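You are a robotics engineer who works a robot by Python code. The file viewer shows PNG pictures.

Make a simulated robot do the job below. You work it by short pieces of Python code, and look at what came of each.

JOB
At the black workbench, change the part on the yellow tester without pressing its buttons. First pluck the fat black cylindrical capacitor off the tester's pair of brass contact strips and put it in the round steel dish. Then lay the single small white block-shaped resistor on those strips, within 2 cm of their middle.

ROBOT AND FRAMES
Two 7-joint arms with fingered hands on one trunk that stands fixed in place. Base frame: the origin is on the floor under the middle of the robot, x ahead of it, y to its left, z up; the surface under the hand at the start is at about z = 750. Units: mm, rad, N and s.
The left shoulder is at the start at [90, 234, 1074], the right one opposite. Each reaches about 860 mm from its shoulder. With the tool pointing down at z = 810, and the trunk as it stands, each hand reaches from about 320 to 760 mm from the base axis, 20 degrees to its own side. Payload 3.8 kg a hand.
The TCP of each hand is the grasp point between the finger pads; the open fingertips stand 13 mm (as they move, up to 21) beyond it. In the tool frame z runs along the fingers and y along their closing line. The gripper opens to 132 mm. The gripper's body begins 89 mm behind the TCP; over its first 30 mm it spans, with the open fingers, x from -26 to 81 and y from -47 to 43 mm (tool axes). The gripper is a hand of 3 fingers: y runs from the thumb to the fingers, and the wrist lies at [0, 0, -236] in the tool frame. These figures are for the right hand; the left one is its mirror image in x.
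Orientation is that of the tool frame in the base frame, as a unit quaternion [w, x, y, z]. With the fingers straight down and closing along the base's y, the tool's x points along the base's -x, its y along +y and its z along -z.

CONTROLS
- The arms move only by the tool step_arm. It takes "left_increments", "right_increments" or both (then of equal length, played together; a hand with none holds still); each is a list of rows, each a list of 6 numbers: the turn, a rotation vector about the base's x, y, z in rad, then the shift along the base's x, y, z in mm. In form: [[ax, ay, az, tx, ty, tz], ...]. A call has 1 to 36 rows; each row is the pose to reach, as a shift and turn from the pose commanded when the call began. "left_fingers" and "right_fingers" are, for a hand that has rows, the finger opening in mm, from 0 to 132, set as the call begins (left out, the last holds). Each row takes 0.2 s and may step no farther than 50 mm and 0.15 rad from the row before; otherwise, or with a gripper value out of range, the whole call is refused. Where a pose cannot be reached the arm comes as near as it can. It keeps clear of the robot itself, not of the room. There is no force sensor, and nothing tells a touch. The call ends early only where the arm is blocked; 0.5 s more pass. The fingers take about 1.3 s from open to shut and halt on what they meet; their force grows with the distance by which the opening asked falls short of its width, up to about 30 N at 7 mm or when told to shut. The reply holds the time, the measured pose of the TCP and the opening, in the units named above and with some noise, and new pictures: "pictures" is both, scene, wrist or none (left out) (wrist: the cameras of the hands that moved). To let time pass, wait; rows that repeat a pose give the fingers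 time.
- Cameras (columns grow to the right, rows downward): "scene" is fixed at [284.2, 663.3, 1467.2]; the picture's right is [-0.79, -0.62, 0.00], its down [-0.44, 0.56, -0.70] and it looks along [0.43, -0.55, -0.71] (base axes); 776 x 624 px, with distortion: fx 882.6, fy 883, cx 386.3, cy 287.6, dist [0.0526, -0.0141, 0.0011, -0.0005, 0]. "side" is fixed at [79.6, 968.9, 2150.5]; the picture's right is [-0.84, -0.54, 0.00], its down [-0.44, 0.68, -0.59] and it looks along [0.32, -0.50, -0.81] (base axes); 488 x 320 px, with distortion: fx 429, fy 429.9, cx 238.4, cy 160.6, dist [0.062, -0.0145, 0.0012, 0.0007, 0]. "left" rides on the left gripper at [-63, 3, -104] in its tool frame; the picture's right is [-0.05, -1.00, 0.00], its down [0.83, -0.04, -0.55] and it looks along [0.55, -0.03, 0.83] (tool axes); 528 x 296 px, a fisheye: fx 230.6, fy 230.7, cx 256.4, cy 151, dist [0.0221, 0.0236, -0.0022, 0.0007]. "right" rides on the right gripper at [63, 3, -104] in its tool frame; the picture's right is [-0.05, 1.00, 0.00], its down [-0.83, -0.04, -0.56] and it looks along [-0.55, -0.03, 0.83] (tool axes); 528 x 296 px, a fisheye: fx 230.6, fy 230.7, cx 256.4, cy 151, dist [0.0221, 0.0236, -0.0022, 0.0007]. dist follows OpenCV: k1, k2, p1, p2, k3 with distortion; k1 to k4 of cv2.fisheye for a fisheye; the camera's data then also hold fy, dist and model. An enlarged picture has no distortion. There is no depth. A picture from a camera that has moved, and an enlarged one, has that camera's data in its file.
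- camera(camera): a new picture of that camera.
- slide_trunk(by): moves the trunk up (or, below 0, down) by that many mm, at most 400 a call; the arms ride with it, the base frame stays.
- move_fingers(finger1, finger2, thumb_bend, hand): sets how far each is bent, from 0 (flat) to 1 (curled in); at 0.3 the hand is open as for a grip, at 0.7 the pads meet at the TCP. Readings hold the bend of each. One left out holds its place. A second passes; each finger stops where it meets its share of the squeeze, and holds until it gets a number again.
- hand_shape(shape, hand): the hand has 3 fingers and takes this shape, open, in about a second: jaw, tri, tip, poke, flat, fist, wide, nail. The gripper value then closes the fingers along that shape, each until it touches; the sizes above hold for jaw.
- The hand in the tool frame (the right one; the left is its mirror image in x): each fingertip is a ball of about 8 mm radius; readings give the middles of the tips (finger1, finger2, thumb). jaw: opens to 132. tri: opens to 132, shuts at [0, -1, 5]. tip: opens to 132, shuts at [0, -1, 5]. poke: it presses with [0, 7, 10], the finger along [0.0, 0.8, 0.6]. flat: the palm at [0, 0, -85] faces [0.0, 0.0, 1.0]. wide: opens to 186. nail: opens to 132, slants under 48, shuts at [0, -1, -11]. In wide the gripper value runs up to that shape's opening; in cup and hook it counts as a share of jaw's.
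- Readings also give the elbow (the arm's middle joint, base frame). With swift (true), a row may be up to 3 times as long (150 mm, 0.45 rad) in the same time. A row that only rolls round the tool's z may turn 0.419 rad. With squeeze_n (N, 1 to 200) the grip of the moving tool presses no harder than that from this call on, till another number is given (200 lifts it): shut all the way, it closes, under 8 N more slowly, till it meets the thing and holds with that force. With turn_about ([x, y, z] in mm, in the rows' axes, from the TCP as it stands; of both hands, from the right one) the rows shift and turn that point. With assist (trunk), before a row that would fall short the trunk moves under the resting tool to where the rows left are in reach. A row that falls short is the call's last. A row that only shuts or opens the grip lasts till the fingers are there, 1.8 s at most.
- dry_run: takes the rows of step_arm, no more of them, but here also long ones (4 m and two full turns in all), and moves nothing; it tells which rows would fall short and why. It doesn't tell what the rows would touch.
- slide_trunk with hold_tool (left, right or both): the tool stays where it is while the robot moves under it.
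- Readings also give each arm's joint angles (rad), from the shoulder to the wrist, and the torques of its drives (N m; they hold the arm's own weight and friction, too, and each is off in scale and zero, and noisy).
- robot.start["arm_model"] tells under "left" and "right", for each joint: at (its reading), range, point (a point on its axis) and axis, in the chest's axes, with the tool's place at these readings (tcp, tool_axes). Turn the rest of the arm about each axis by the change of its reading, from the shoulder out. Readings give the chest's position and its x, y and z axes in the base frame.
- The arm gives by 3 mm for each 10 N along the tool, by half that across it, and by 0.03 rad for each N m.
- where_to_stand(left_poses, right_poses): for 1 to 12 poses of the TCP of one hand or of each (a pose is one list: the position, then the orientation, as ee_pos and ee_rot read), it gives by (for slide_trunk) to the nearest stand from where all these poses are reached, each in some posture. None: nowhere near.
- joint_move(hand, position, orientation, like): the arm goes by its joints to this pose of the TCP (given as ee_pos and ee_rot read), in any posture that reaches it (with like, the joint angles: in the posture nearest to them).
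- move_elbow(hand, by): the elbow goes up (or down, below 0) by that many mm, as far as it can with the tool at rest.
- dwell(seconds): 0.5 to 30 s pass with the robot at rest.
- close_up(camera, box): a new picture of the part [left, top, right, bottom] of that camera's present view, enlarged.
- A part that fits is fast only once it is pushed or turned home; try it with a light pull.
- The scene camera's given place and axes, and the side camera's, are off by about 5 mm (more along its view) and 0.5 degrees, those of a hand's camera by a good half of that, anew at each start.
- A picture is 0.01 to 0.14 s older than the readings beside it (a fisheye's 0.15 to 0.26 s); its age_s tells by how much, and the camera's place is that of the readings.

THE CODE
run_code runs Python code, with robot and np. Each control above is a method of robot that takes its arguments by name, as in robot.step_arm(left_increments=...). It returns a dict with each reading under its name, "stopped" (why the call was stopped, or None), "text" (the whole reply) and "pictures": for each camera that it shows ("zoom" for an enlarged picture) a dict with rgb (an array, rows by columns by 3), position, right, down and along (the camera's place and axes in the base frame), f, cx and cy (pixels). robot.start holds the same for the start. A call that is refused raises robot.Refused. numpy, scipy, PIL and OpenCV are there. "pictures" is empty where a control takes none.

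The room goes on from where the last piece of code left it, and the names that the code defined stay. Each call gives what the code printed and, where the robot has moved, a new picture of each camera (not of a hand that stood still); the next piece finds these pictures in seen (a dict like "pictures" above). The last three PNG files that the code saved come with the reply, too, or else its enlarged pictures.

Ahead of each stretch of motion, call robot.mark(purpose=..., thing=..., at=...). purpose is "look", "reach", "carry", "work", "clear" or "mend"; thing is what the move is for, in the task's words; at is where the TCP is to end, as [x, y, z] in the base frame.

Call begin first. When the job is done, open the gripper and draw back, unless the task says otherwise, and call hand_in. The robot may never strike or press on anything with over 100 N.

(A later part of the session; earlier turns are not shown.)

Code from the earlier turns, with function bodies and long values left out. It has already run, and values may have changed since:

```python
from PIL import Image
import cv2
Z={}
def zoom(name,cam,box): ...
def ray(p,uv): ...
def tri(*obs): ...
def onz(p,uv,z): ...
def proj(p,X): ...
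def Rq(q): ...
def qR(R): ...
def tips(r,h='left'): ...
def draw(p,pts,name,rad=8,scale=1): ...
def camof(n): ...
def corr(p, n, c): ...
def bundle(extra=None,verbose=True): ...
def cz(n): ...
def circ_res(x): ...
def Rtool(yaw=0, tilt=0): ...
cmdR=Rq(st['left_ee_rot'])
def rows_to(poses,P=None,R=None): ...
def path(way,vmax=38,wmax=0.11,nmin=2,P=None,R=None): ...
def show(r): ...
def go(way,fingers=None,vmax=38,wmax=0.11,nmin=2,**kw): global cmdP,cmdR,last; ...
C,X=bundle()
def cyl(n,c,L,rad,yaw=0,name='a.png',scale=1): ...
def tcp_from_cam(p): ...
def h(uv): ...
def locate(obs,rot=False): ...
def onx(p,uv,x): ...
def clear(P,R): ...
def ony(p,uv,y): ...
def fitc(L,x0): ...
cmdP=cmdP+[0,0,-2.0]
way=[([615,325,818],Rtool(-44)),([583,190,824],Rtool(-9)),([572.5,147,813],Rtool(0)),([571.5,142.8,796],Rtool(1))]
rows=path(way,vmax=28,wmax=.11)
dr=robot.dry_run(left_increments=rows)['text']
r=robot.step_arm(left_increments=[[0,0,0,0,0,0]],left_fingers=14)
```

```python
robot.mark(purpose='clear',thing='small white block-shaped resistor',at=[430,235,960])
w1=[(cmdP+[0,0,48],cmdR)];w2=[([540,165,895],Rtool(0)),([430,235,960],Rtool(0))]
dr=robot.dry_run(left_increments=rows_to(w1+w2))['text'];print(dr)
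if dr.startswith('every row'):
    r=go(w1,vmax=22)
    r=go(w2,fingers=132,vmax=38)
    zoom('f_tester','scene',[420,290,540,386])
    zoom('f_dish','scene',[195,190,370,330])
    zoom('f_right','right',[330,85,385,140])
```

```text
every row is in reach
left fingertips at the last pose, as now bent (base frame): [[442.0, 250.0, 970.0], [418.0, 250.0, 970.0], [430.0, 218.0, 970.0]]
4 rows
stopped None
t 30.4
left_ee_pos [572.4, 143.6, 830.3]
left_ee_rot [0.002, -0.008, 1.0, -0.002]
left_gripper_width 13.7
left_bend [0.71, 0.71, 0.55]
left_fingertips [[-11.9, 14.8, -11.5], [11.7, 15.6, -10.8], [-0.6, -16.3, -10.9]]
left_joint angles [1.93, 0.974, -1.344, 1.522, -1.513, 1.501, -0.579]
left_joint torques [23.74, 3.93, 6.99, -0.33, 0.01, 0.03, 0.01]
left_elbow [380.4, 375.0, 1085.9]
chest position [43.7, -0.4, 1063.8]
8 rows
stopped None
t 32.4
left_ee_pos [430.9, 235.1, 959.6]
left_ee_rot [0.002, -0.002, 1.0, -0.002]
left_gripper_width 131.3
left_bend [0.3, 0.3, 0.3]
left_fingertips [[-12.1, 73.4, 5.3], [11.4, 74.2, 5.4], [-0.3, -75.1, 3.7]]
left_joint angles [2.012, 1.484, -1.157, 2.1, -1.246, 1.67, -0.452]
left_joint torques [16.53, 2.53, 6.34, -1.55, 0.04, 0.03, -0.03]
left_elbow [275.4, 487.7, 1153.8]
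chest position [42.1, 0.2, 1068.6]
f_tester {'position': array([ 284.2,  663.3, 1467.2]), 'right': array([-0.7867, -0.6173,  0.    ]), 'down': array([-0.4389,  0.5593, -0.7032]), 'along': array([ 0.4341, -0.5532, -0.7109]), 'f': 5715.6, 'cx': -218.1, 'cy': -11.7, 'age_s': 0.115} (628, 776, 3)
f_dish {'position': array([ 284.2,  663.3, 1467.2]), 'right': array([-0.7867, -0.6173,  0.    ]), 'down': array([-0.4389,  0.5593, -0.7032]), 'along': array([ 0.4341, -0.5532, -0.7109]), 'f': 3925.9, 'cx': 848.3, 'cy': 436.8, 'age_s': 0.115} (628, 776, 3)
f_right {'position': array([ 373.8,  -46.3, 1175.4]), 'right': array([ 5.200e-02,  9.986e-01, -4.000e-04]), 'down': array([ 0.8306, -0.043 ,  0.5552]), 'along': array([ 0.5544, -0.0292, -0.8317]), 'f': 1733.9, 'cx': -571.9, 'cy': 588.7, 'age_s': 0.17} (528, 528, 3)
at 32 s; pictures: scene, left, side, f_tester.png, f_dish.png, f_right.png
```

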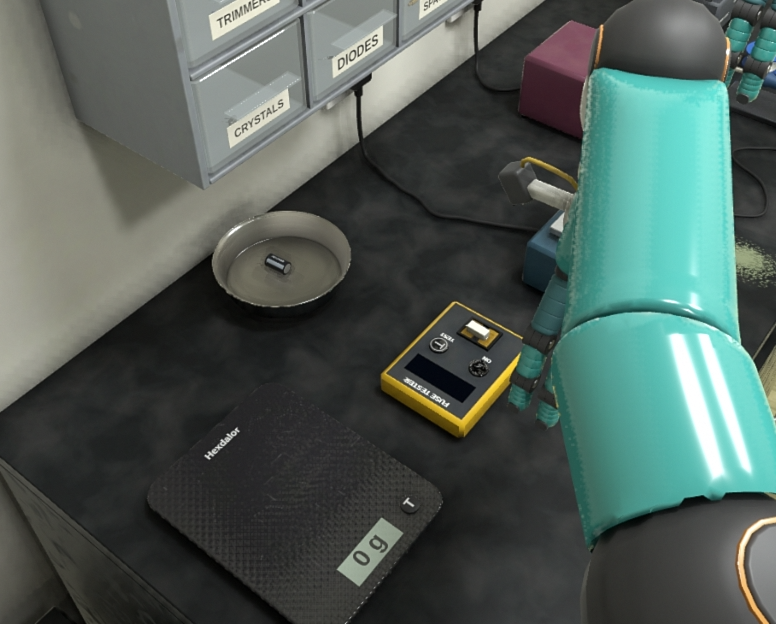

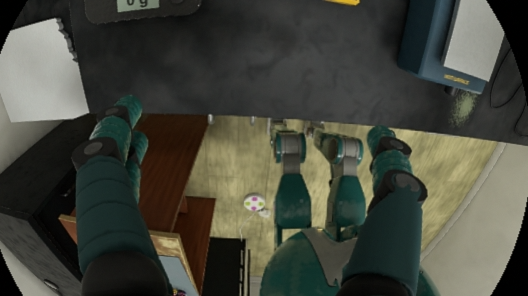

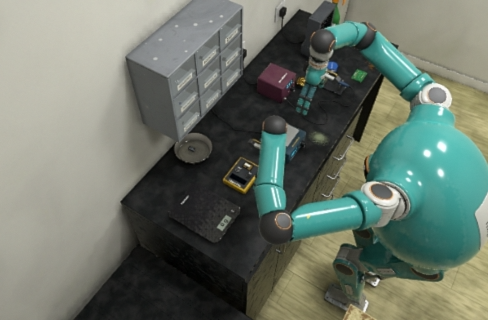

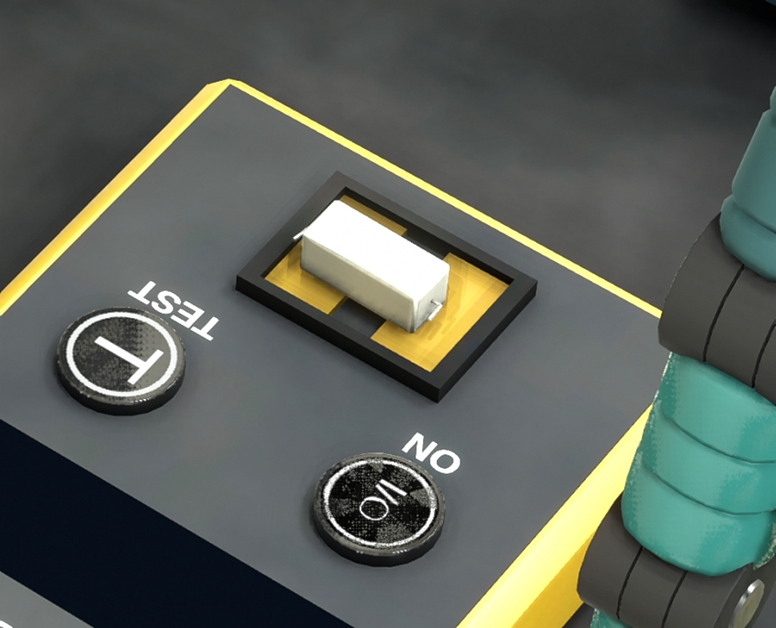

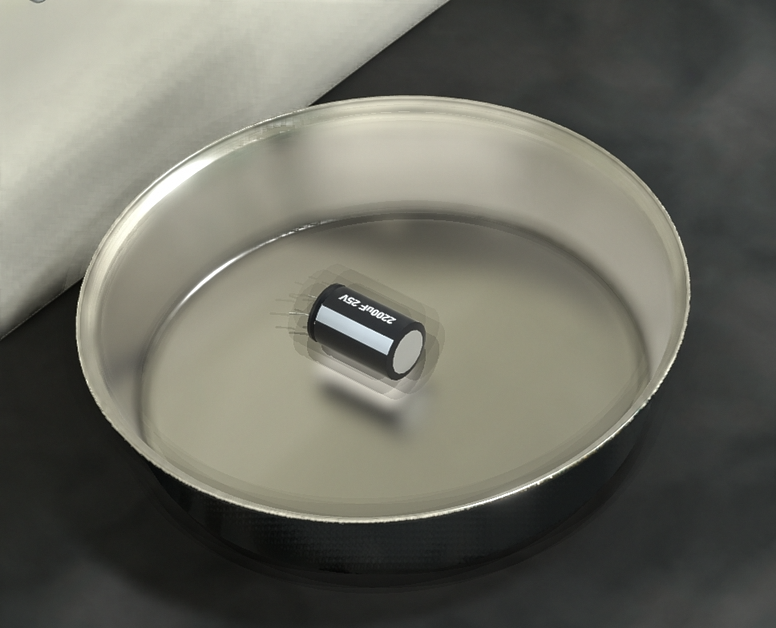

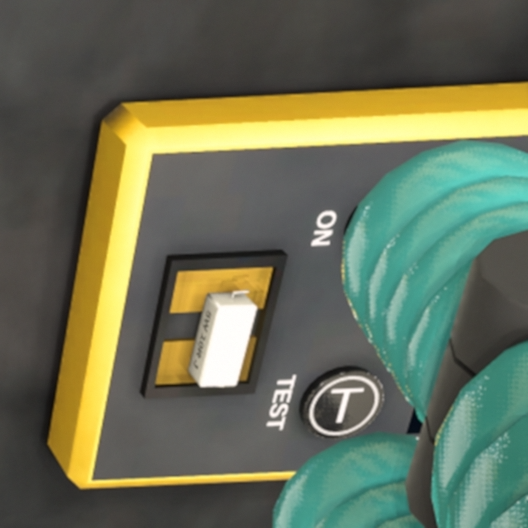

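```python
S_=corr(Z['f_tester'],'s',C['s']);R_=corr(Z['f_right'],'r',C['r'])
pts=np.array([tri((S_,a),(R_,b))[0] for a,b in [((337,200),(199,387)),((302,236),(237,387)),((415,299),(257,306)),((449,264),(218,306))]])
frc=np.mean([X[k] for k in('fr_front','fr_right','fr_left','fr_back')],axis=0)
print(pts.mean(0).round(1),frc.round(1),np.linalg.norm(pts.mean(0)[:2]-frc[:2]).round(1))
```

```text
[573.9 143.  790.8] [571.5 141.7 783.4] 2.7
at 32 s; pictures: none, as the robot has not moved
```

Request:
hand_in()

```text
Handed in.
```

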